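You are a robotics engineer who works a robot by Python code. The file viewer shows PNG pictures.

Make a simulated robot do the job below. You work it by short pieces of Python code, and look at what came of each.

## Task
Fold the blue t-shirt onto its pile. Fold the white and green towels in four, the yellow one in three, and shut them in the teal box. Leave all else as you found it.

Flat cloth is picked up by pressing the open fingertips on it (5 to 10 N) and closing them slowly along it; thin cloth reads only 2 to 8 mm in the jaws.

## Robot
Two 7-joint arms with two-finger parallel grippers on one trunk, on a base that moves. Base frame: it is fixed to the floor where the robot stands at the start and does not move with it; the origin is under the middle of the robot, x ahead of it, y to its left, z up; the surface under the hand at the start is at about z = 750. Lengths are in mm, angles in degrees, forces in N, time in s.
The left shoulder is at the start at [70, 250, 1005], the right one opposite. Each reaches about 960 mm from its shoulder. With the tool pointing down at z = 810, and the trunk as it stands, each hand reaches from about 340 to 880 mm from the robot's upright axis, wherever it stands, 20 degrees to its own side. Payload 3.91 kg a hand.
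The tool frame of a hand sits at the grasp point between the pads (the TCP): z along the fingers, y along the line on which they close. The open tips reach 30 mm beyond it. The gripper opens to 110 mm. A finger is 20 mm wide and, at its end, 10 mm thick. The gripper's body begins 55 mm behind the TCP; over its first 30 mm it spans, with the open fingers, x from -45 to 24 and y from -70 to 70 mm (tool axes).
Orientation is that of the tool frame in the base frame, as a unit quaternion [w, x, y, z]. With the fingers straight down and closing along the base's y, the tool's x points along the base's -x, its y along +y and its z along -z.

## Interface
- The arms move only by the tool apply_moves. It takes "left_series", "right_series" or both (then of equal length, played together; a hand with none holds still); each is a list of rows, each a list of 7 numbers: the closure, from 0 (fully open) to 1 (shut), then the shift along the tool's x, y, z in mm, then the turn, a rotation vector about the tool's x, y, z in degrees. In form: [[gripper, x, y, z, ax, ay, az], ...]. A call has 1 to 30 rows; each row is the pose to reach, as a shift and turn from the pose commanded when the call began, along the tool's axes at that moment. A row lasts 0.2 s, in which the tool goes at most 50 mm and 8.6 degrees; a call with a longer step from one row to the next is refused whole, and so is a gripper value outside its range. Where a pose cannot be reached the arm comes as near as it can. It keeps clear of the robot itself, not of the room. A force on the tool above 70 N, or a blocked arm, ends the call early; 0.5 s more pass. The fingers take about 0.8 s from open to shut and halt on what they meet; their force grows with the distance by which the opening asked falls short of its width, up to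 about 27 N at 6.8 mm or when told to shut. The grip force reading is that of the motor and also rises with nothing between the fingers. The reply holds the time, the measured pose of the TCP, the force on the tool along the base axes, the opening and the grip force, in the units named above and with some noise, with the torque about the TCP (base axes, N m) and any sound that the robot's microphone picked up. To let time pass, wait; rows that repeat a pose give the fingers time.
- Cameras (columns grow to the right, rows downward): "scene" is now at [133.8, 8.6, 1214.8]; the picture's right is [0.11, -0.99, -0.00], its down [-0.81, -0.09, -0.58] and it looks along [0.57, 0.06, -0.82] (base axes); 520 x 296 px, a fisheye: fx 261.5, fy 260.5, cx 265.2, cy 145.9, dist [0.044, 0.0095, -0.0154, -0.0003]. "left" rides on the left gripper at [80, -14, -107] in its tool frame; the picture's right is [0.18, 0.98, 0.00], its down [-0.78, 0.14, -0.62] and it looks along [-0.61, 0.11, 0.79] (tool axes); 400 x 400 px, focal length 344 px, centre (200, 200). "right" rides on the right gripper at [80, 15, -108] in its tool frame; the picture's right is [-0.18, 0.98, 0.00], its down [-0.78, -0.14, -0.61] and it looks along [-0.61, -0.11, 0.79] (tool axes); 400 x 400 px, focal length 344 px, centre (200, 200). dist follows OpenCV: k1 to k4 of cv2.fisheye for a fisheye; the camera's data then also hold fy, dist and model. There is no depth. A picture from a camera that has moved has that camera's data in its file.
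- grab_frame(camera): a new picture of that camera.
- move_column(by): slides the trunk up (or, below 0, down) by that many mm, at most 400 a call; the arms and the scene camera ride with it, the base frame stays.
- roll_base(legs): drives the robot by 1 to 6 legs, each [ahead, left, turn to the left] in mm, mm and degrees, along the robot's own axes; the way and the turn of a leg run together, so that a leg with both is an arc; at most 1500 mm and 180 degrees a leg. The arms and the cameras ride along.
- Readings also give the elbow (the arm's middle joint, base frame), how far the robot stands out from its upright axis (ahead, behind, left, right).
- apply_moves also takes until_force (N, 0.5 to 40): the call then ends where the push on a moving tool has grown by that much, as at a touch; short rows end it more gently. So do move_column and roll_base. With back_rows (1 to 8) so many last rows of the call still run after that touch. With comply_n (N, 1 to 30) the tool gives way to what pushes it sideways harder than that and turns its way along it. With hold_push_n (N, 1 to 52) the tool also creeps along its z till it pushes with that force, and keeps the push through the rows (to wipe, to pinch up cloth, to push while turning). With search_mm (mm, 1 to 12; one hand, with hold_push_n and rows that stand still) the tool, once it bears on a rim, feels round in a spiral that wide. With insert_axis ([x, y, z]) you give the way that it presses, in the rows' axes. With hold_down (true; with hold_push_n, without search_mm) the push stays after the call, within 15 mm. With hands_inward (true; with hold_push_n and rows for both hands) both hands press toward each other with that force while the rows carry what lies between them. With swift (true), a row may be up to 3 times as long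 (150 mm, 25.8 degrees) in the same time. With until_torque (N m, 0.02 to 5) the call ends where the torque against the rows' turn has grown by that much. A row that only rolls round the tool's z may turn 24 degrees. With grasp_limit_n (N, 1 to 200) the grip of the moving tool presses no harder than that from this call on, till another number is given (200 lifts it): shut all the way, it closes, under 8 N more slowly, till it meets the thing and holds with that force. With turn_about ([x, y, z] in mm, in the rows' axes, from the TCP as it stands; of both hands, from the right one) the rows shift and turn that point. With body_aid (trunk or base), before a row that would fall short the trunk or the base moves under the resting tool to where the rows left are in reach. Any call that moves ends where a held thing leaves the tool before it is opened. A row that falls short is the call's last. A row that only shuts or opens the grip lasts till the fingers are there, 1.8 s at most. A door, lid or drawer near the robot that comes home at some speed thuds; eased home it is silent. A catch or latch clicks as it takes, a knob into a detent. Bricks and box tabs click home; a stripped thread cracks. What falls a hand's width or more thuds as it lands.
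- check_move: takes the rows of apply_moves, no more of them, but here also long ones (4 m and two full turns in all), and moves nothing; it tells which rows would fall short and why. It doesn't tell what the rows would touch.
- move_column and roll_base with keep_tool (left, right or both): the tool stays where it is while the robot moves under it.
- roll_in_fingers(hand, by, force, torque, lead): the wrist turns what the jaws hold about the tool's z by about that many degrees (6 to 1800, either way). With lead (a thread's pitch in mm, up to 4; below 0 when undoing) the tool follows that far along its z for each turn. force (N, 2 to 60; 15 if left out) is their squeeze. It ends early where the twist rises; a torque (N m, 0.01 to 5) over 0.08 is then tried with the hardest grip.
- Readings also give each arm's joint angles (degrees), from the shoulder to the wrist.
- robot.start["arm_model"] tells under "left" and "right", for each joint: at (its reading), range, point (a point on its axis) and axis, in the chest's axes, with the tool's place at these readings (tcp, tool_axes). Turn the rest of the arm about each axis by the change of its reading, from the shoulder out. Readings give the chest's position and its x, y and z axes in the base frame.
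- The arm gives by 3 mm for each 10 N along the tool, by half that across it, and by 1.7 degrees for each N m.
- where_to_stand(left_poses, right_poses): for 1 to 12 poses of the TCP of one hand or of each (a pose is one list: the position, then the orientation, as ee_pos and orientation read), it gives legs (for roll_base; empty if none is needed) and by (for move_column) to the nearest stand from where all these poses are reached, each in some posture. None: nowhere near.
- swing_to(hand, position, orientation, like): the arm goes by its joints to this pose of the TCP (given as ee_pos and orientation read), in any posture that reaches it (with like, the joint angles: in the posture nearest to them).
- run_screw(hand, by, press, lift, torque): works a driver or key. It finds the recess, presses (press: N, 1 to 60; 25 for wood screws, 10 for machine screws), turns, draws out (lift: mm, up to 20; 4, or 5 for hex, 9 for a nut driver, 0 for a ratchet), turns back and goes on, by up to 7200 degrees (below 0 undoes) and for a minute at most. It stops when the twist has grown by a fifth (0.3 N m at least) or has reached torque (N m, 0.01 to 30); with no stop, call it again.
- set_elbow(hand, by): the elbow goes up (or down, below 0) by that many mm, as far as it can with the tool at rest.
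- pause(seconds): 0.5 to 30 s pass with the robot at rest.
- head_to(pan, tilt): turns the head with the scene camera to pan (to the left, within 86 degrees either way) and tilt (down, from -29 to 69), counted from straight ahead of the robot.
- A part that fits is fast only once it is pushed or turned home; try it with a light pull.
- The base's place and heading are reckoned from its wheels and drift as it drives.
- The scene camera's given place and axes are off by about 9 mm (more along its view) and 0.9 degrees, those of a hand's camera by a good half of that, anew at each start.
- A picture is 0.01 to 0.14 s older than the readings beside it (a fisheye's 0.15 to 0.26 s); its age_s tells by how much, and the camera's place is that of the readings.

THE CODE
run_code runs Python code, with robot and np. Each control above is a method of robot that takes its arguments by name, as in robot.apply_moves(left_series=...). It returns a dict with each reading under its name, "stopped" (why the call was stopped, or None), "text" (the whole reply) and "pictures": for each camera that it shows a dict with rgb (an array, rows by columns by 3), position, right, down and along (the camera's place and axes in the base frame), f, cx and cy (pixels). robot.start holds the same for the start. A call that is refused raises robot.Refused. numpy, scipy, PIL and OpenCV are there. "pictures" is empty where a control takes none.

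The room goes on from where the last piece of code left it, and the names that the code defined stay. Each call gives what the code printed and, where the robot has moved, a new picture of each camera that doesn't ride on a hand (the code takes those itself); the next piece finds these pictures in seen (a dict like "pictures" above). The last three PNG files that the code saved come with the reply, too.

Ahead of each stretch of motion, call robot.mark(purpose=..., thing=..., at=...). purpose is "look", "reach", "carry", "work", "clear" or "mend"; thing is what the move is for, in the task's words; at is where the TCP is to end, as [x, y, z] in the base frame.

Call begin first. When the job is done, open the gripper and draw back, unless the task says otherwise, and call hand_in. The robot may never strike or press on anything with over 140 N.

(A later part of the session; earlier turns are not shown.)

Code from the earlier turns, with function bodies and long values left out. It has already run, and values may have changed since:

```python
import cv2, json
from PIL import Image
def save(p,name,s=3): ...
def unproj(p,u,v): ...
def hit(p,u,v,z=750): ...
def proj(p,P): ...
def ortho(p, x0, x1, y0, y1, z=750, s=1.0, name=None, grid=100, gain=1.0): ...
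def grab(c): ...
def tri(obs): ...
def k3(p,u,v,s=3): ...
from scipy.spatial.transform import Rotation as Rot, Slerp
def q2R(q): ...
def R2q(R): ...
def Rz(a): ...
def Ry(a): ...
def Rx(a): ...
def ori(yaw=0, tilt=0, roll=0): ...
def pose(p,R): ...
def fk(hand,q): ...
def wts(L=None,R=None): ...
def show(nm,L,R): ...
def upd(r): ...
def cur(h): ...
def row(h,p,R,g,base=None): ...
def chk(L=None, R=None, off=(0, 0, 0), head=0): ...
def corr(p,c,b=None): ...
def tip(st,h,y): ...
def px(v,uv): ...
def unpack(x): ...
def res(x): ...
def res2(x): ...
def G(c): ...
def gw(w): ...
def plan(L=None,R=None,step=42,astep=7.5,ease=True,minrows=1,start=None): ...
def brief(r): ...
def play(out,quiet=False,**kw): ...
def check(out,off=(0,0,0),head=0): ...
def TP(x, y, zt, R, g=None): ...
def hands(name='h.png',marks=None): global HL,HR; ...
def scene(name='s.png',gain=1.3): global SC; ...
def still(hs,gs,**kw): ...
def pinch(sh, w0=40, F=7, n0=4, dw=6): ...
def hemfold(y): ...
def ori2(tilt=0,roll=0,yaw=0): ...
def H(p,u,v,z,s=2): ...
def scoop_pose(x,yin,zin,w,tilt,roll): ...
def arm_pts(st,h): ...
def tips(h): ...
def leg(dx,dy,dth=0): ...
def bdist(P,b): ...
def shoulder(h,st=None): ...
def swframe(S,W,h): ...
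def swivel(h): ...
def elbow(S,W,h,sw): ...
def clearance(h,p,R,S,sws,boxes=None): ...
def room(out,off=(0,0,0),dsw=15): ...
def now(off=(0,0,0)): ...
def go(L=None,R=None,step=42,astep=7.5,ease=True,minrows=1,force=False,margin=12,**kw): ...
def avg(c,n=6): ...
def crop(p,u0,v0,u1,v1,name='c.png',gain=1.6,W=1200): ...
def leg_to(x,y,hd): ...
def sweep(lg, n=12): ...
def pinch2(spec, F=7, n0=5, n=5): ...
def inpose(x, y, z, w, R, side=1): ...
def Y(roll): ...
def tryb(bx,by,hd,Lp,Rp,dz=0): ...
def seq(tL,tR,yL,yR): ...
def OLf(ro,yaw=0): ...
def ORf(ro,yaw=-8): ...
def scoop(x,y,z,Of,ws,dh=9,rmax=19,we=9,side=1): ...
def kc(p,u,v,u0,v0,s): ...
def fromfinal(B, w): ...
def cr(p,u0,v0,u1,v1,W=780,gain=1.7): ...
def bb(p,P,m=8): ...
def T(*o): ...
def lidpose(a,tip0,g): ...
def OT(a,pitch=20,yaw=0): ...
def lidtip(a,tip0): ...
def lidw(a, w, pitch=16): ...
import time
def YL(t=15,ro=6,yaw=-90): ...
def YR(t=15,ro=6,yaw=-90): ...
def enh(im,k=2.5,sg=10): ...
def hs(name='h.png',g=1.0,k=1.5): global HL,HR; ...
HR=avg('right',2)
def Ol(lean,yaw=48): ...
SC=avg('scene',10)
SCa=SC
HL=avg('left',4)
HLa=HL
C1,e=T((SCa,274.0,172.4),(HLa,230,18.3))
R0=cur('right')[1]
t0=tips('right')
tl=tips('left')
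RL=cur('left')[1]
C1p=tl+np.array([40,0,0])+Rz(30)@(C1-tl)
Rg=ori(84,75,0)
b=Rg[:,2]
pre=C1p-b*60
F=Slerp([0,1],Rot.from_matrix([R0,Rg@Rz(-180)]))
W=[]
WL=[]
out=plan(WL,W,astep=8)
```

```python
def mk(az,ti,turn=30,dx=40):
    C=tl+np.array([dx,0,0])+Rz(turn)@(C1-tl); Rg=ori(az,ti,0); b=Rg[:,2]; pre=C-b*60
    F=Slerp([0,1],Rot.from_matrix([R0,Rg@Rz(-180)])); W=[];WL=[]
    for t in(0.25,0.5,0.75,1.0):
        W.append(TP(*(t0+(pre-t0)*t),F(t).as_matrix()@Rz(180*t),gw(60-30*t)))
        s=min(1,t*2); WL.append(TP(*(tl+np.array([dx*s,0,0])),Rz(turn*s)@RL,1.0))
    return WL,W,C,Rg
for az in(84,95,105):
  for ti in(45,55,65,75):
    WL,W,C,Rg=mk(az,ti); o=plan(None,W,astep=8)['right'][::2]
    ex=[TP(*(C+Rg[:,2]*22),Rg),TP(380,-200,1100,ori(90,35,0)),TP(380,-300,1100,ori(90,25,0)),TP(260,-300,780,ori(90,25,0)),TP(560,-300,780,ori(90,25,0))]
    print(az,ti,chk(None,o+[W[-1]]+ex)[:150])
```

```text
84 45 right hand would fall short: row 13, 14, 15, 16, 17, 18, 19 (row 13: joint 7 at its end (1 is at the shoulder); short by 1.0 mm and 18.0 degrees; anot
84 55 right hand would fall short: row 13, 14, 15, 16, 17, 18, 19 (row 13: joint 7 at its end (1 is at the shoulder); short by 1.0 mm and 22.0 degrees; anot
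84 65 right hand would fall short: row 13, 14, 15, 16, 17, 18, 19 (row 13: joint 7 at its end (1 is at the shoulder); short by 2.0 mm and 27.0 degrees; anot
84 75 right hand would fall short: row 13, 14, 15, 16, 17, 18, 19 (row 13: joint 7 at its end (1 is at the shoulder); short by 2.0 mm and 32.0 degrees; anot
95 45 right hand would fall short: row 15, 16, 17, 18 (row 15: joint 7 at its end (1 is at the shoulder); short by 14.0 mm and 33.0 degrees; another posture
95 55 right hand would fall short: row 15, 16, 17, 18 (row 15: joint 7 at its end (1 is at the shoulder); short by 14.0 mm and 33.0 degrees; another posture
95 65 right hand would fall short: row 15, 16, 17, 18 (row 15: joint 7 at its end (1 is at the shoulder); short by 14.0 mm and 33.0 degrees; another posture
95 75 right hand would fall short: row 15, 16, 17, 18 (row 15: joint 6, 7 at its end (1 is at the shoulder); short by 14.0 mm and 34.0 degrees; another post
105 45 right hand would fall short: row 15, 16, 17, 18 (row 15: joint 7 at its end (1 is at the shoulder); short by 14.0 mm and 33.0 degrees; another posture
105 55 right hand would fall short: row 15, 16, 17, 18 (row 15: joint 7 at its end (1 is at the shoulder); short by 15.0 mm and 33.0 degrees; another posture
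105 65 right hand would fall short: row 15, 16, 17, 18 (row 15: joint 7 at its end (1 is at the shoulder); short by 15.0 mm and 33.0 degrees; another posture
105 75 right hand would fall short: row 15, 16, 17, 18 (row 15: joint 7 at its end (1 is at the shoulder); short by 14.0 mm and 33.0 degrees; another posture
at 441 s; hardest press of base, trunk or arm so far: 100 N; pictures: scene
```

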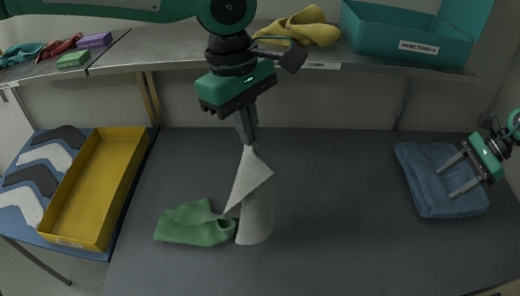

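```python
Cp=tl+np.array([40,0,0])+Rz(30)@(C1-tl); Rg=ori(-92,-76,0); b=Rg[:,2]; pre=Cp-b*62
WL=[TP(*(tl+np.array([40,0,0])),Rz(30)@RL,1.0),TP(*(tl+np.array([40,0,0])),Rz(30)@RL,1.0)]
W=[TP(350,-280,1095,ori(-91,-62,0),gw(45)),TP(*pre,Rg,gw(30))]
out=plan(WL,W,step=34); print(len(out['right']),check(out),room(out))
print(chk(None,[W[0],W[1],TP(*(Cp+b*22),Rg),TP(370,-150,1100,ori(-90,-40,0)),TP(370,-180,1100,ori(-45,0,15)),TP(370,-200,1100,ori(10,0,15)),TP(380,-300,1100,ori(60,15,0)),TP(260,-300,780,ori(60,15,0)),TP(560,-300,780,ori(50,15,0))]))
r=go(WL,W,step=34)
time.sleep(1.5)
HR=avg('right',3); SC=avg('scene',3); HL=avg('left',3)
Image.fromarray(np.hstack([enh(cr(HR,0,0,400,400,800,1.1),1.5),cr(SC,215,90,365,240,800,1.5)])).save('h.png')
Image.fromarray(enh(cr(HL,0,0,400,280,1200,1.2),1.6)).save('b.png')
```

```text
11 every row is in reach {'left': (94, 'hand/shelf', 3), 'right': (90, 'upper/rshelf', 0)}
right hand would fall short: row 7, 8, 9 (row 7: joint 7 at its end (1 is at the shoulder); short by 19.0 mm and 10.0 degrees; another posture of the arm reaches the last pose; with body_aid the robot looks for a place from which the rows are in reach)
t=443.9 stop=None
 left p=[376.4, -8.1, 1170.2] F=[-0.4, -0.8, -0.7] w=2.9 gf=27.3 q=[139, 16, -125, 106, 135, -58, 143] elb=[208, 325, 1498]
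 right p=[363.7, -149.0, 1129.4] F=[0.0, 0.4, 0.4] w=31.0 gf=0.1 q=[83, 65, -87, 120, -27, 35, -72] elb=[126, -624, 1192]
 chest [-124.6, -21.2, 1213.6] base [-126.6, -17.7, -0.1]
 left joints allow a turn about the tool's z of: [330.0, -50.0] | right joints allow a turn about the tool's z of: [290.0, -130.0] | hardest press of base, trunk or arm so far: 100 N | stops so far: 1
at 445 s; hardest press of base, trunk or arm so far: 100 N; pictures: scene, h.png, b.png
```

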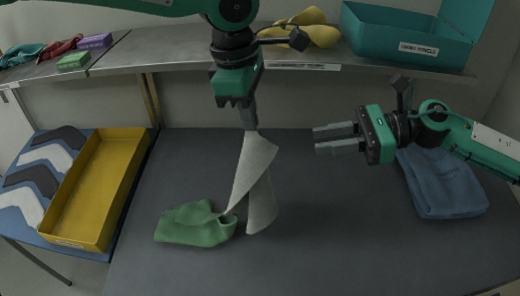

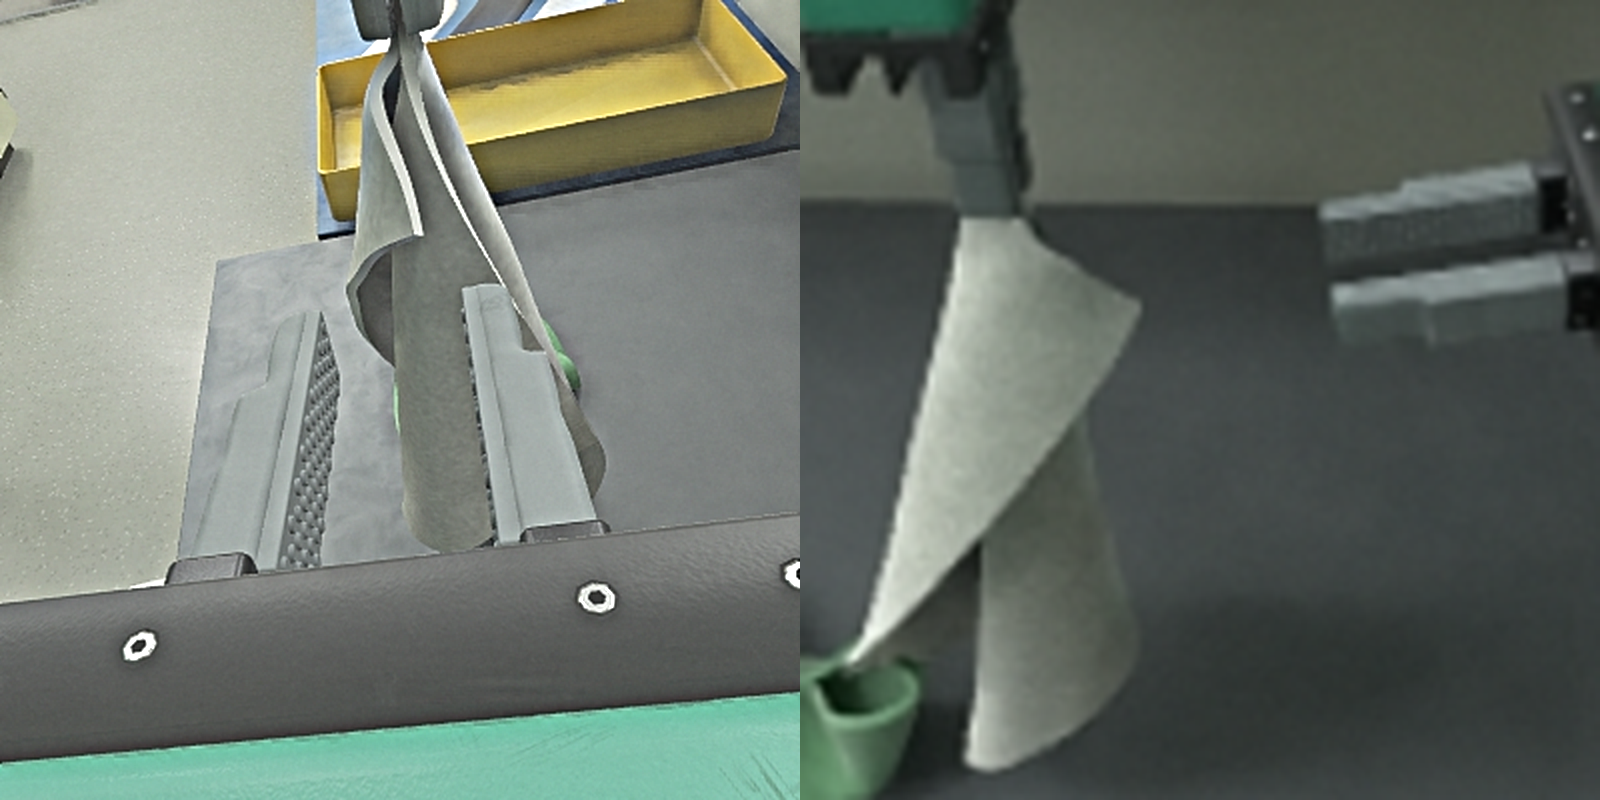

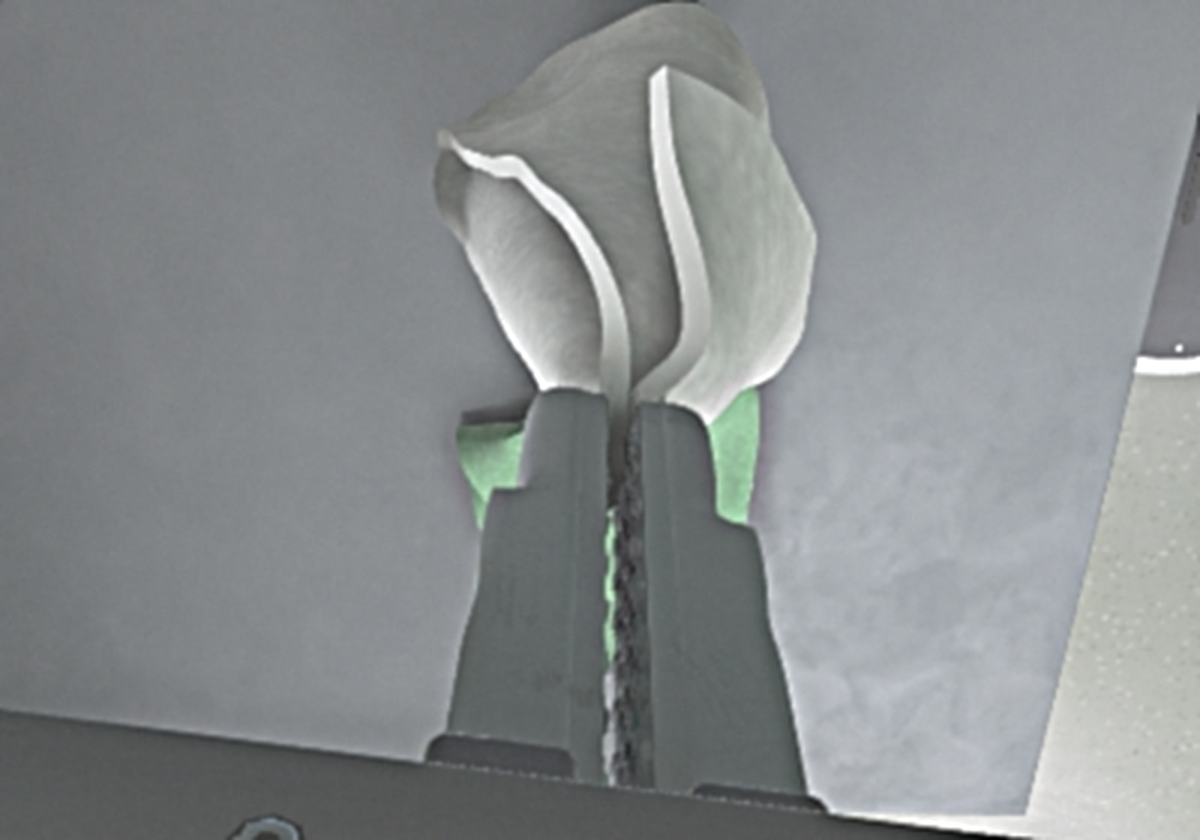

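```python
C,e=T((SC,278.9,147.2),(HR,209,117.5),(HL,220,23.3)); C2_,e2=T((SC,278.9,147.2),(HR,209,117.5)); print(C,e,C2_,e2)
print('edge pts',T((HR,190,48),(HL,700/3,320/3)),T((HR,350/2,290/2),(HL,815/3,235/3)))
Rg=ori(-86,-78,0); b=Rg[:,2]; tgt=C2_+b*24+np.array([-2,0,-2])
r=go(None,[TP(*(C2_-b*15+np.array([-1,0,0])),Rg,gw(26)),TP(*tgt,Rg,gw(24))],step=22,quiet=True)
a=G('right')
r=still(['right'],[1.0]); brief(r)
HR=avg('right',2); SC=avg('scene',3)
Image.fromarray(np.hstack([enh(cr(a,100,0,300,300,520,1.1),1.5),enh(cr(HR,100,0,300,300,520,1.1),1.5),cr(SC,225,90,325,240,520,1.5)])).save('h.png')
```

```text
[ 372.2  -59.1 1101.3] [1.8, 1.3, 1.2] [ 373.1  -58.8 1100.8] [1.4, 1.4]
edge pts (array([ 366.5,  -28.5, 1130.3]), [1.4, 1.4]) (array([ 339.1,  -24. , 1050.8]), [1.2, 1.2])
t=448.8 stop=None
 left p=[376.4, -7.7, 1170.5] F=[-0.7, -0.3, -0.5] w=2.9 gf=27.3 q=[139, 16, -125, 106, 136, -58, 143] elb=[206, 326, 1495]
 right p=[371.7, -64.1, 1100.5] F=[-0.2, 0.4, 0.7] w=2.4 gf=26.9 q=[80, 52, -89, 116, -27, 31, -76] elb=[200, -572, 1166]
 chest [-124.3, -20.9, 1210.2] base [-126.6, -17.7, -0.1]
 left_mean force: [-0.44, -0.32, -0.59] | right_mean force: [-0.06, 0.33, 0.64] | right joints allow a turn about the tool's z of: [310.0, -130.0] | hardest press of base, trunk or arm so far: 100 N | stops so far: 1
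at 451 s; hardest press of base, trunk or arm so far: 100 N; pictures: scene, h.png
```

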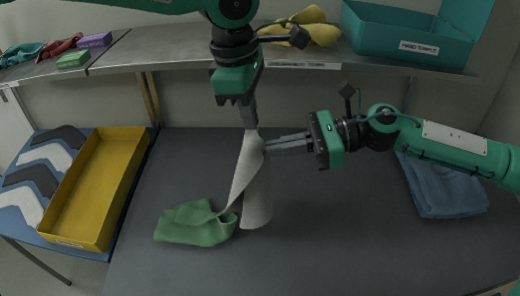

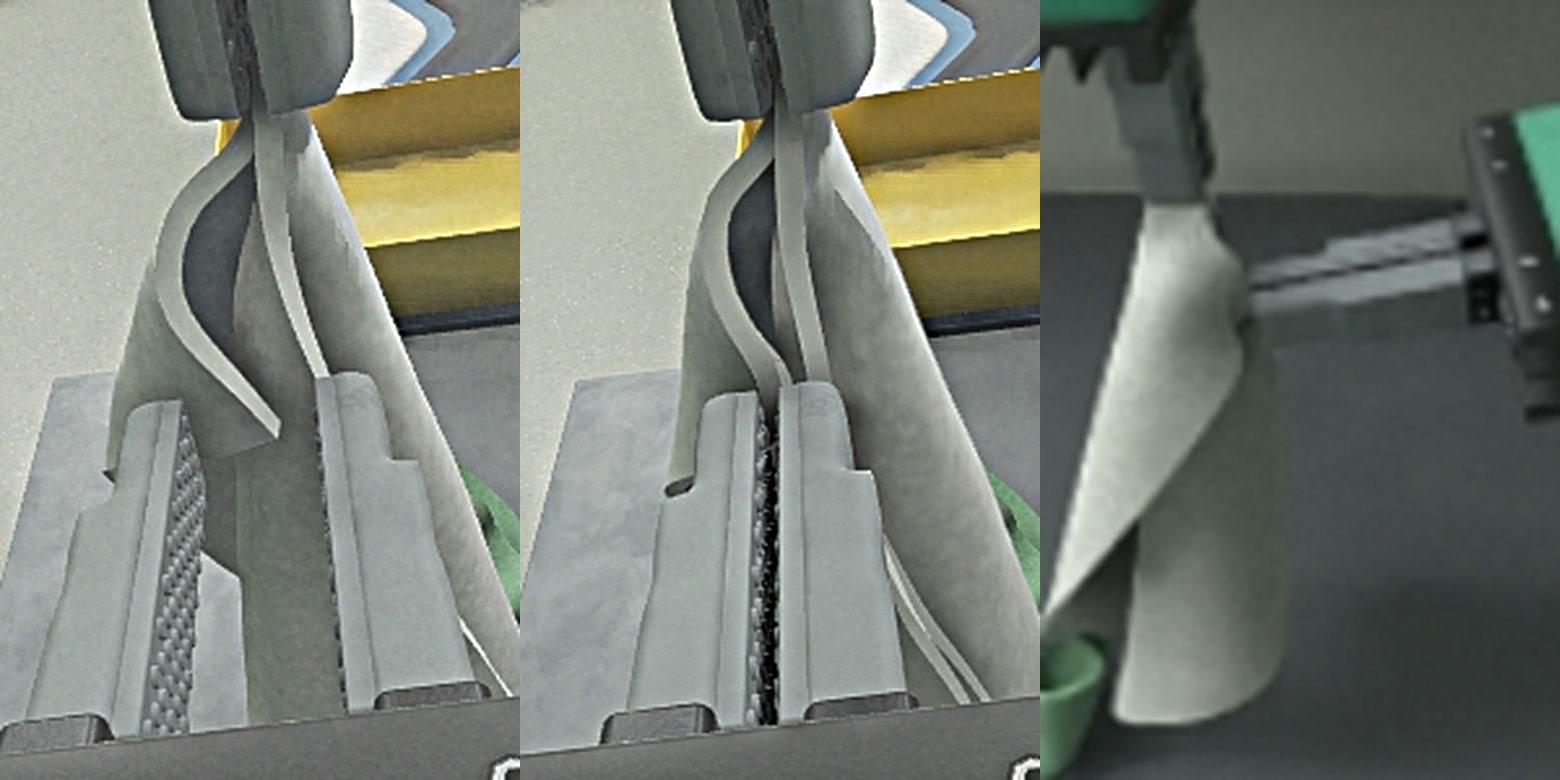

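```python
t=tips('right')
r=go(None,[TP(*(t+np.array([-4,-22,4])),Rg,1.0)],step=12)
HR=avg('right',2); SC=avg('scene',3); HL=avg('left',2)
Image.fromarray(np.hstack([enh(cr(HL,100,0,300,300,520,1.1),1.5),enh(cr(HR,100,0,300,300,520,1.1),1.5),cr(SC,225,90,325,240,520,1.5)])).save('h.png')
```

```text
t=451.9 stop=None
 left p=[376.3, -7.9, 1170.5] F=[-0.7, -0.9, -0.9] w=2.9 gf=26.6 q=[139, 16, -125, 106, 136, -58, 143] elb=[206, 326, 1495]
 right p=[367.7, -85.8, 1104.1] F=[0.2, 0.8, 0.7] w=2.4 gf=26.5 q=[80, 55, -88, 116, -26, 34, -76] elb=[184, -585, 1168]
 chest [-124.5, -21.2, 1210.2] base [-126.6, -17.7, -0.1]
 right joints allow a turn about the tool's z of: [310.0, -130.0] | hardest press of base, trunk or arm so far: 100 N | stops so far: 1
at 454 s; hardest press of base, trunk or arm so far: 100 N; pictures: scene, h.png
```

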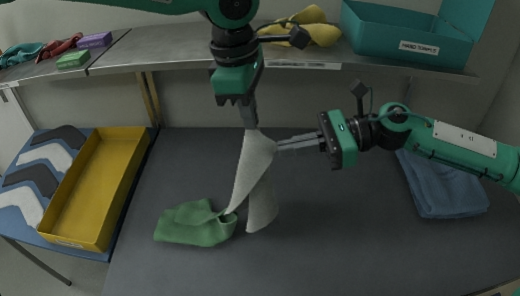

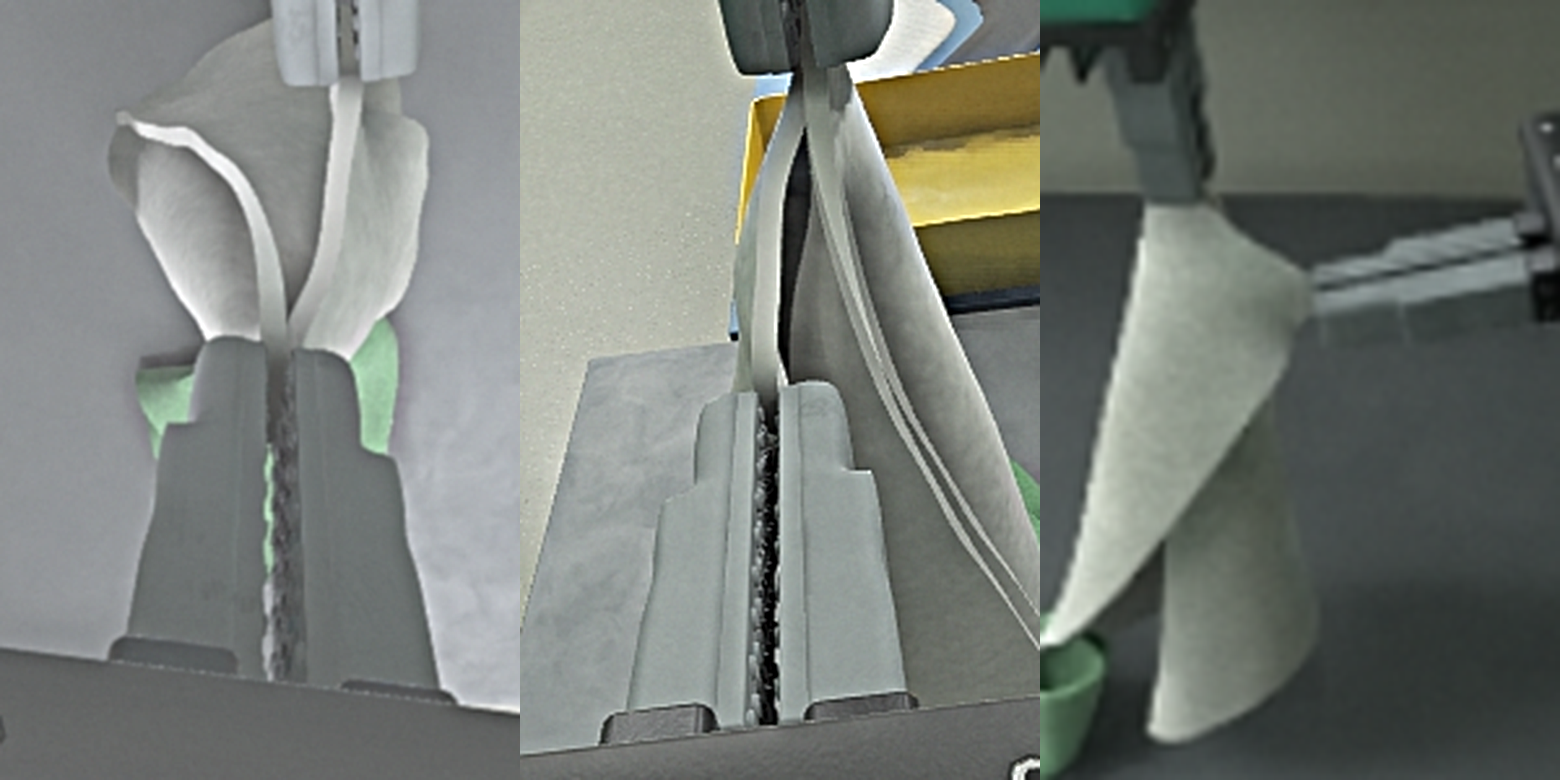

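```python
robot.mark(purpose='reach',thing='green towel',at=[350,220,930])
still(['left'],[gw(22)])
L=[TP(376,0,1180,ori(75,0,0),gw(30)),TP(372,110,1130,ori(50,0,0),gw(60)),TP(355,205,1000,ori(15,0,0),gw(90)),TP(345,215,905,ori(0,0,0),gw(100))]
R=[TP(368,-65,1100,ori(-86,-72,0),1.0),TP(370,-85,1105,ori(-80,-50,0),1.0),TP(375,-115,1100,ori(-55,-20,8),1.0),TP(378,-140,1085,ori(-25,-5,12),1.0)]
out=plan(L,R); print(len(out['left']),check(out),room(out))
r=go(L,R)
time.sleep(1)
HL=avg('left',6); HLg=HL; SC=avg('scene',6); SCg=SC
Image.fromarray(enh(cr(HL,0,0,400,300,1200,1.1),1.6)).save('a.png'); save({'rgb':np.clip(SC['rgb']*1.4,0,255)},'s.png')
```

```text
15 every row is in reach {'left': (90, 'hand/shelf', 4), 'right': (69, 'hand/shelf', 6)}
t=459.6 stop=None
 left p=[345.8, 214.3, 932.8] F=[-0.6, -0.5, -0.2] w=100.1 gf=0.0 q=[107, 49, -126, 122, 88, -65, 70] elb=[206, 523, 1281]
 right p=[377.4, -146.2, 1113.0] F=[-0.1, 0.3, -0.2] w=2.4 gf=27.4 q=[115, 42, -106, 115, -69, 71, -86] elb=[222, -527, 1336]
 chest [-124.0, -19.8, 1210.3] base [-126.6, -17.7, -0.1]
 left joints allow a turn about the tool's z of: [240.0, -100.0] | right joints allow a turn about the tool's z of: [280.0, -90.0] | hardest press of base, trunk or arm so far: 100 N | stops so far: 1
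at 460 s; hardest press of base, trunk or arm so far: 100 N; pictures: scene, a.png, s.png
```

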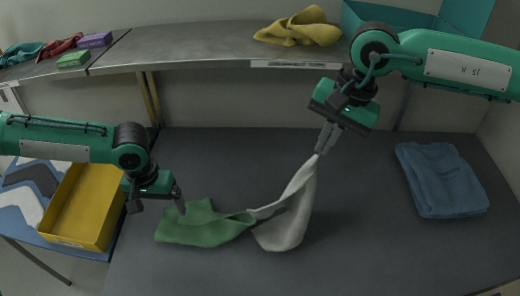

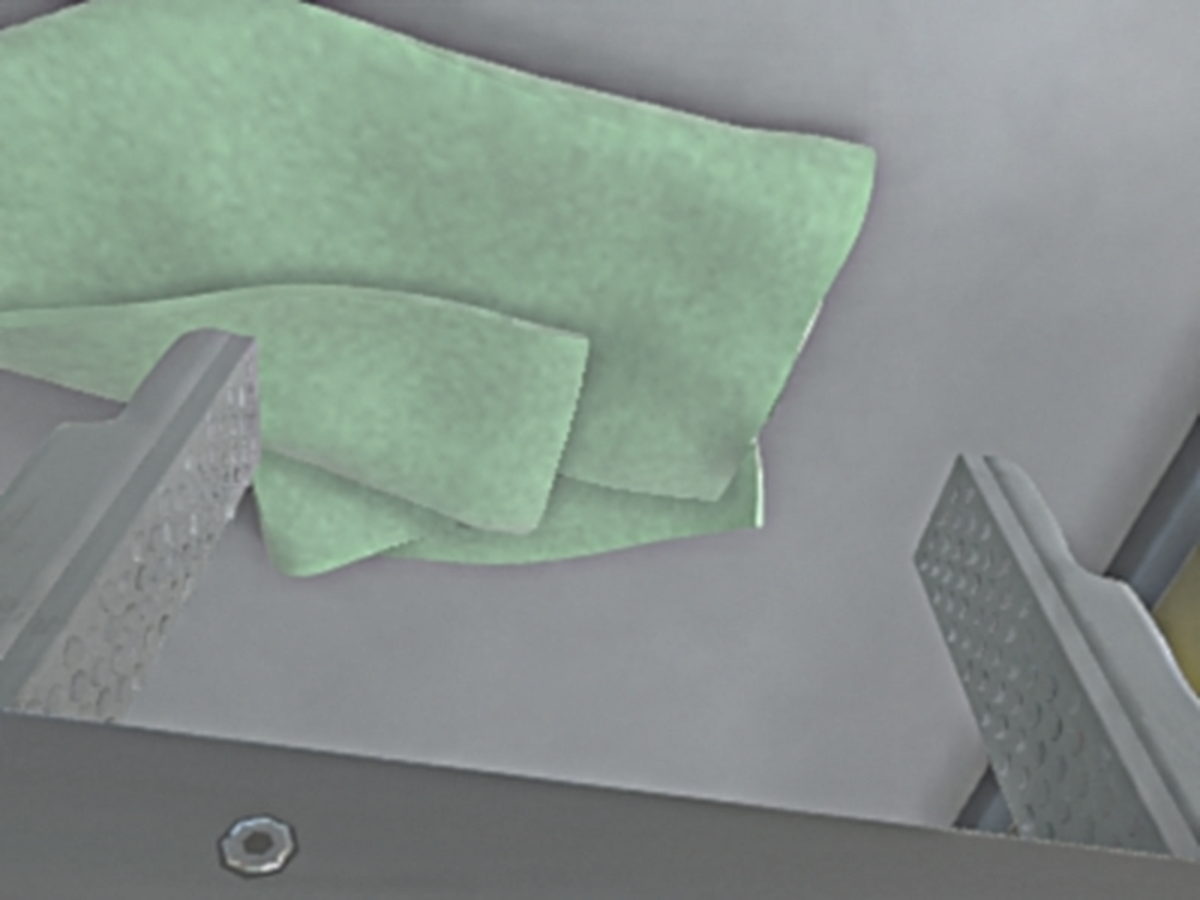

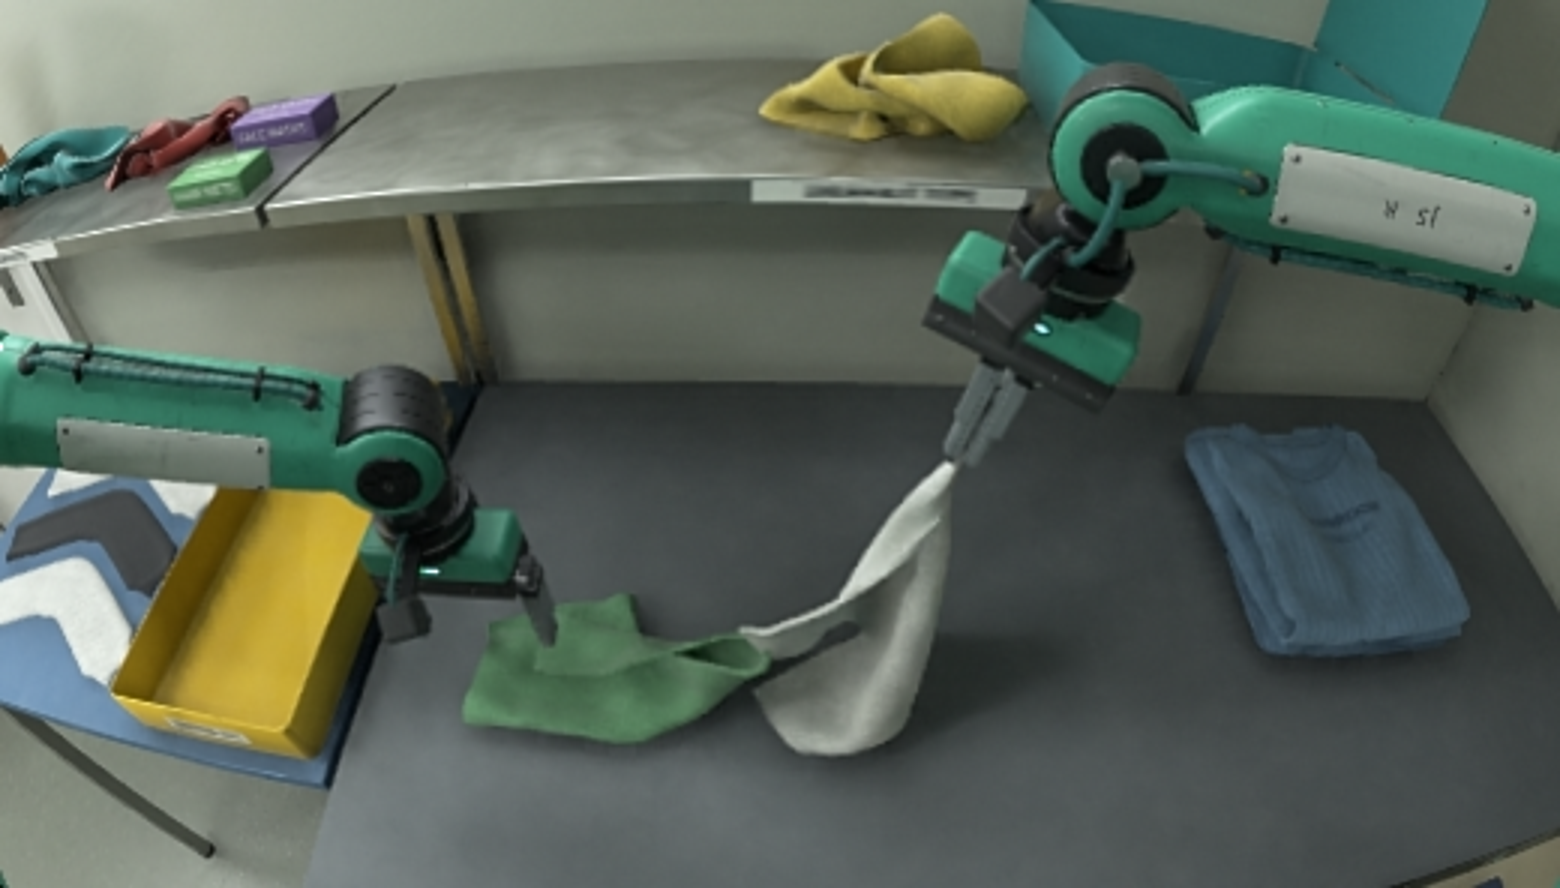

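```python
Image.fromarray(enh(cr(SCg,145,185,275,255,1300,1.6),2.2,15)).save('a.png')
ortho(HLg,280,480,100,340,z=765,s=5,name='b.png',gain=1.2,grid=20)
for z in(756,762,768,774,780,790): print(z,hit(HLg,588/3-.5,340/3-.5,z).round(),hit(SCg,537/3-.5,666/3-.5,z).round())
```

```text
756 [396. 216. 756.] [402. 223. 756.]
762 [393. 216. 762.] [399. 220. 762.]
768 [391. 215. 768.] [395. 218. 768.]
774 [388. 215. 774.] [392. 216. 774.]
780 [385. 215. 780.] [389. 214. 780.]
790 [381. 214. 790.] [383. 210. 790.]
at 460 s; hardest press of base, trunk or arm so far: 100 N; pictures: a.png, b.png
```

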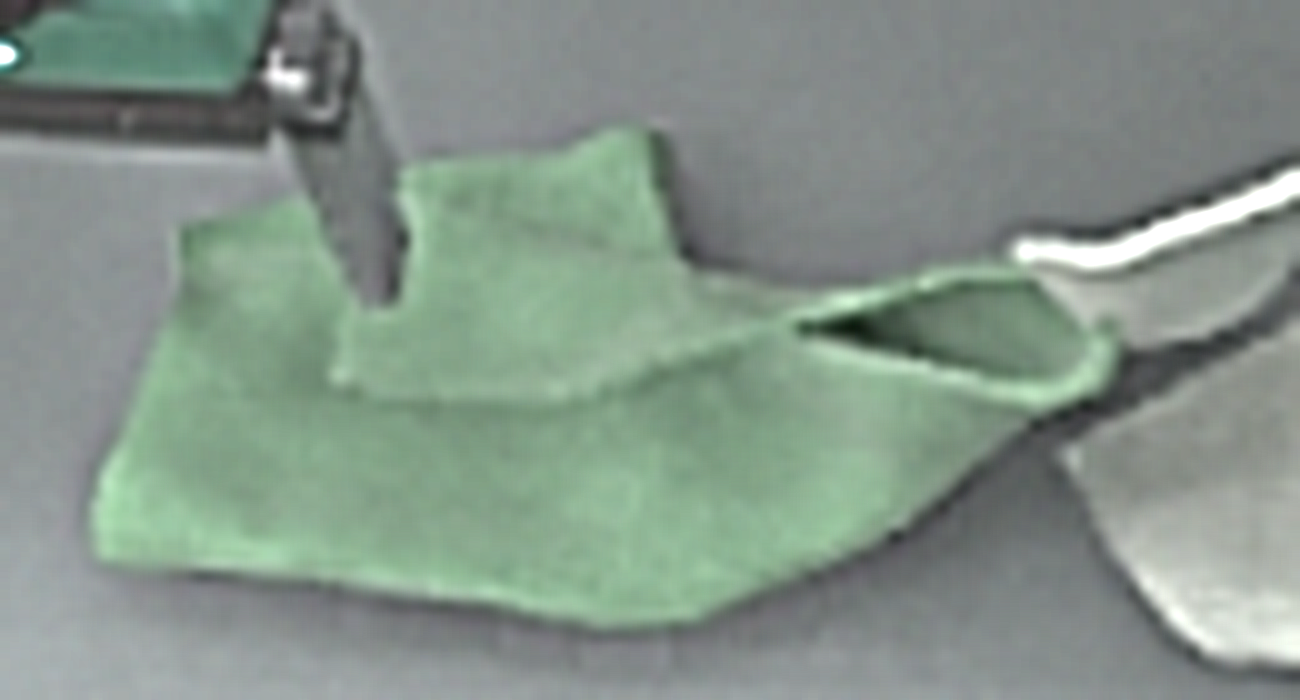

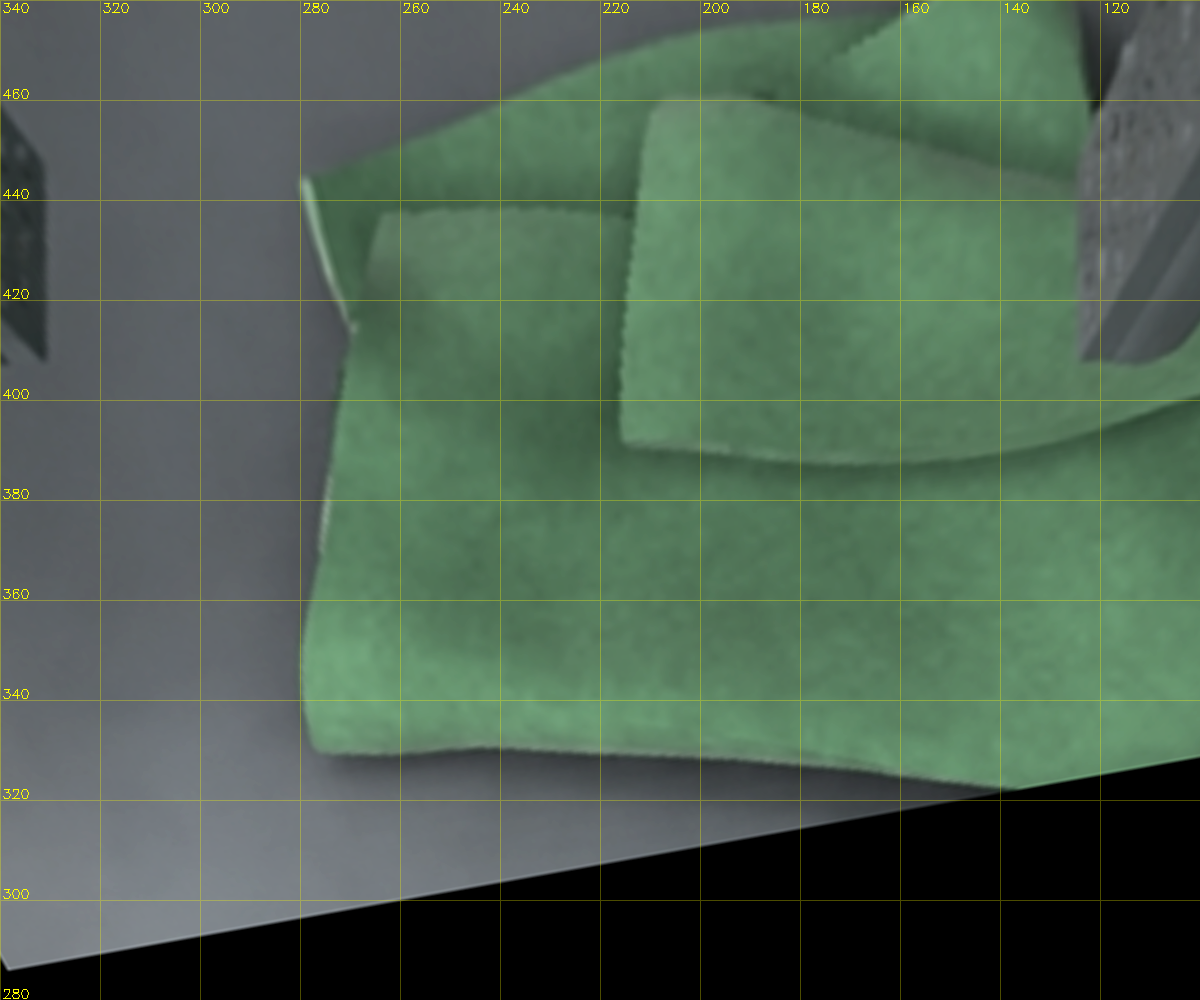

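```python
L=[TP(365,215,870,ori(-45,10,0),gw(70)),TP(390,208,812,ori(-90,20,0),gw(40))]
r=go(L,None)
HL=avg('left',8); HLg2=HL
Image.fromarray(enh(cr(HL,60,20,340,260,1260,1.1),2.5)).save('a.png')
```

```text
t=463.7 stop=None
 left p=[390.2, 218.6, 839.3] F=[-0.6, -0.5, -0.1] w=39.1 gf=0.2 q=[89, 54, -119, 108, 95, -46, -43] elb=[190, 544, 1196]
 right p=[377.5, -146.5, 1113.3] F=[-0.2, 0.3, -0.1] w=2.4 gf=27.1 q=[116, 42, -107, 115, -68, 71, -86] elb=[221, -526, 1339]
 chest [-124.2, -19.3, 1209.7] base [-126.6, -17.7, -0.1]
 left joints allow a turn about the tool's z of: [130.0, -220.0] | hardest press of base, trunk or arm so far: 100 N | stops so far: 1
at 464 s; hardest press of base, trunk or arm so far: 100 N; pictures: scene, a.png
```

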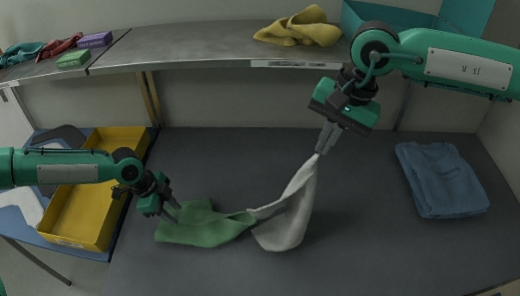

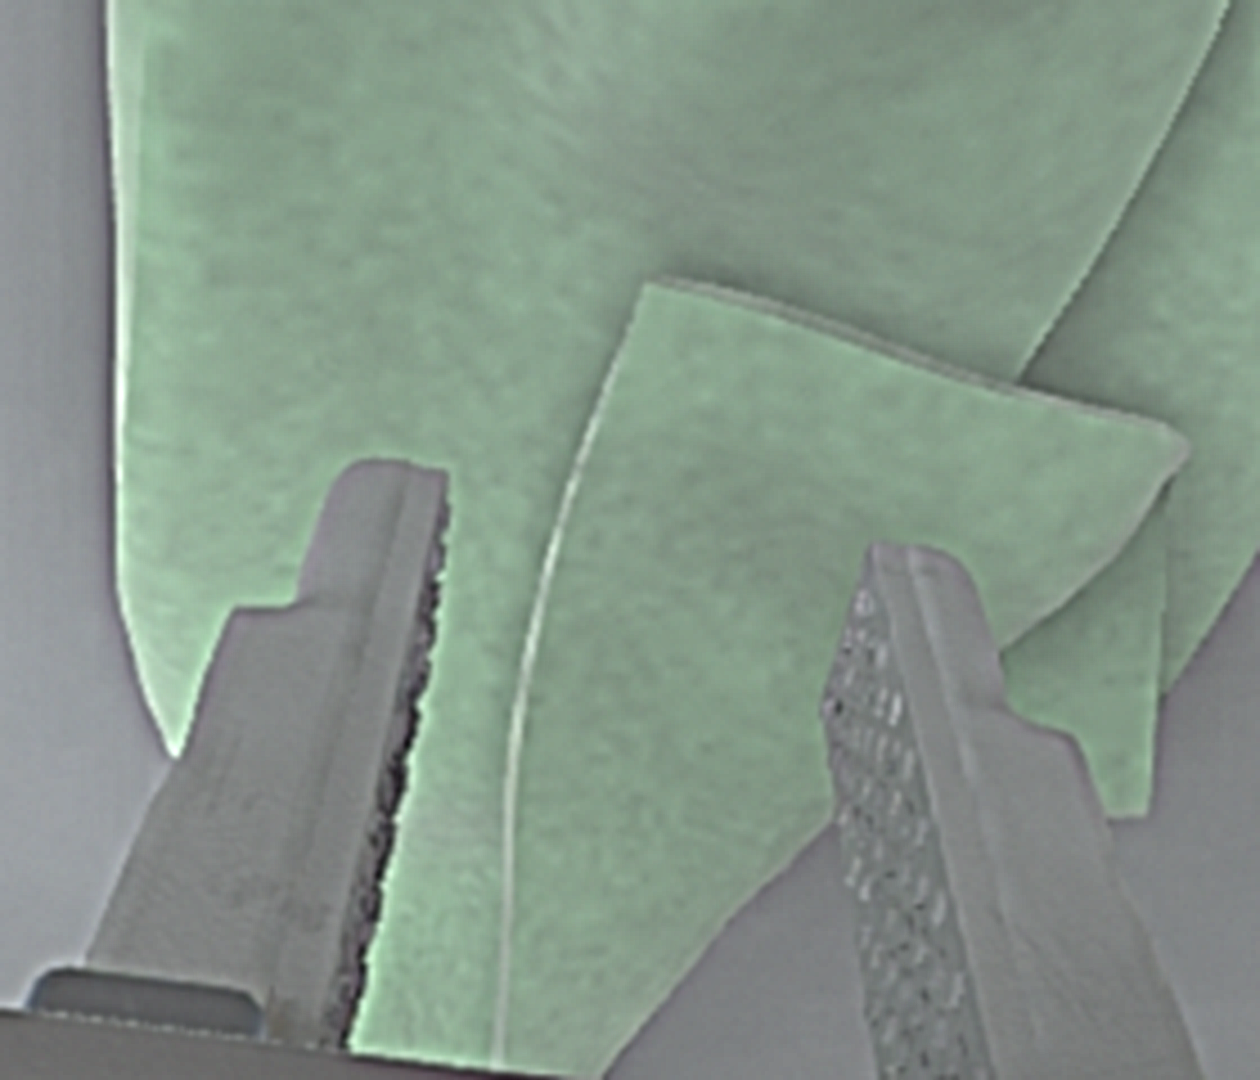

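```python
print('A',T((HLg,588/3,340/3),(HLg2,60+647/4.5,20+285/4.5)))
def hp(p):
    g=np.asarray(p['rgb'],np.float32).mean(2); return cv2.GaussianBlur(g,(0,0),0.9)-cv2.GaussianBlur(g,(0,0),5)
def zsweep(pa,pb,x,y,zs,r=9,ga=None,gb=None):
    ga=hp(pa) if ga is None else ga; gb=hp(pb) if gb is None else gb
    X,Y=np.meshgrid(np.arange(x-r,x+r,.5),np.arange(y-r,y+r,.5)); res=[]
    for z in zs:
        P=np.stack([X,Y,np.full_like(X,z)],-1); ua=proj(pa,P).astype(np.float32); a=cv2.remap(ga,ua[...,0],ua[...,1],cv2.INTER_LINEAR); best=-1
        for dy in(-1.5,-.75,0,.75,1.5):
            ub=proj(pb,P+np.array([dy*.7,dy*.7,0])).astype(np.float32); b=cv2.remap(gb,ub[...,0],ub[...,1],cv2.INTER_LINEAR)
            best=max(best,np.corrcoef(a.ravel(),b.ravel())[0,1])
        res.append(best)
    i=int(np.argmax(res)); return float(zs[i]),round(float(res[i]),2)
ga,gb=hp(HLg),hp(HLg2); zs=np.arange(750,795,1.)
for x in(350,362,372,404,415): print(x,[zsweep(HLg,HLg2,x,y,zs,9,ga,gb) for y in(185,200,232,245)])
```

```text
A (array([387. , 214.7, 776.5]), [0.3, 0.3])
numpy/lib/_function_base_impl.py:3065: RuntimeWarning: invalid value encountered in divide
  c /= stddev[:, None]
numpy/lib/_function_base_impl.py:3066: RuntimeWarning: invalid value encountered in divide
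  c /= stddev[None, :]
350 [(769.0, 0.32), (774.0, 0.44), (774.0, 0.31), (781.0, 0.35)]
362 [(768.0, 0.59), (768.0, 0.7), (771.0, 0.53), (775.0, 0.26)]
372 [(775.0, 0.6), (767.0, 0.8), (762.0, 0.43), (752.0, 0.36)]
404 [(782.0, 0.75), (782.0, 0.78), (793.0, 0.45), (781.0, 0.64)]
415 [(789.0, 0.35), (783.0, 0.57), (777.0, 0.61), (778.0, 0.6)]
at 464 s; hardest press of base, trunk or arm so far: 100 N; pictures: none, as the robot has not moved
```

```python
RLs=ori(-90,4,35)
P0=inpose(376,204,770.5,30,RLs,-1); P1=inpose(405,204,770.5,30,RLs,-1)
r=go([(P0[0]+np.array([-3,0,22]),RLs,P0[2]),P0],None,step=20,quiet=True); a=G('left')
r=go([P1],None,step=10,quiet=True); b=G('left')
P2=inpose(406,204,771,4,RLs,-1)
r=go([(P2[0],RLs,gw(8)),(P2[0],RLs,1.0)],None,minrows=5,ease=False); c=G('left')
Image.fromarray(np.hstack([enh(cr(p,100,40,300,280,520,1.1),2) for p in(a,b,c)])).save('h.png')
```

```text
t=469.1 stop=None
 left p=[391.5, 205.8, 795.9] F=[-1.2, -0.7, 0.4] w=2.6 gf=27.0 q=[77, 50, -120, 119, 19, -58, 13] elb=[203, 525, 1141]
 right p=[377.6, -146.6, 1113.2] F=[0.0, 0.4, -0.3] w=2.4 gf=27.0 q=[116, 42, -107, 115, -68, 71, -86] elb=[221, -526, 1339]
 chest [-124.3, -19.4, 1210.1] base [-126.6, -17.7, -0.1]
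 left joints allow a turn about the tool's z of: [210.0, -270.0] | hardest press of base, trunk or arm so far: 100 N | stops so far: 1
at 469 s; hardest press of base, trunk or arm so far: 100 N; pictures: scene, h.png
```

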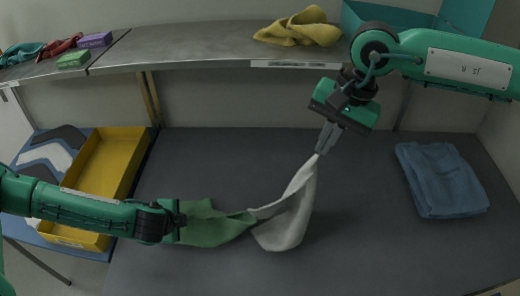

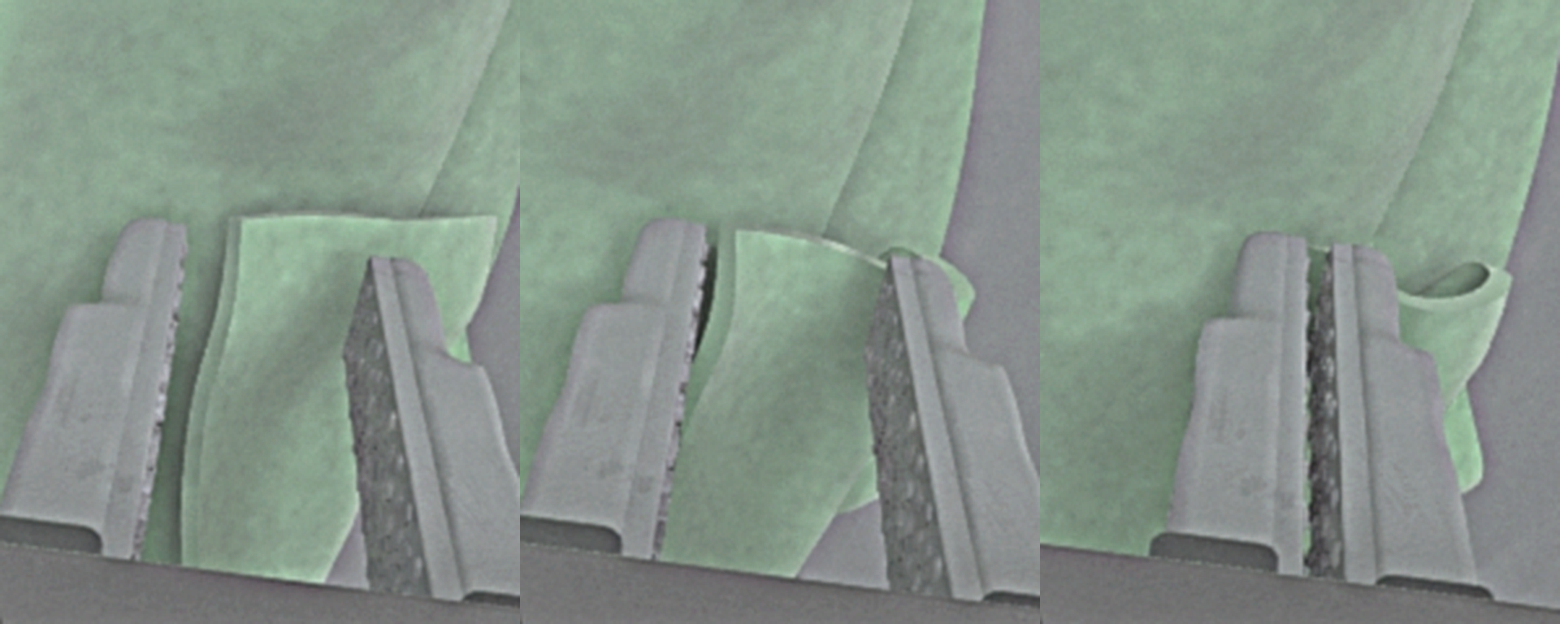

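```python
print(tips('left'), tips('right'))
hs()
p=G('scene')
from PIL import Image
Image.fromarray(p['rgb']).resize((1300,740),Image.BICUBIC).save('s.png')
```

```text
[408.21 204.31 772.24] [ 377.86 -140.04 1084.95]
at 469 s; hardest press of base, trunk or arm so far: 100 N; pictures: h.png, s.png
```

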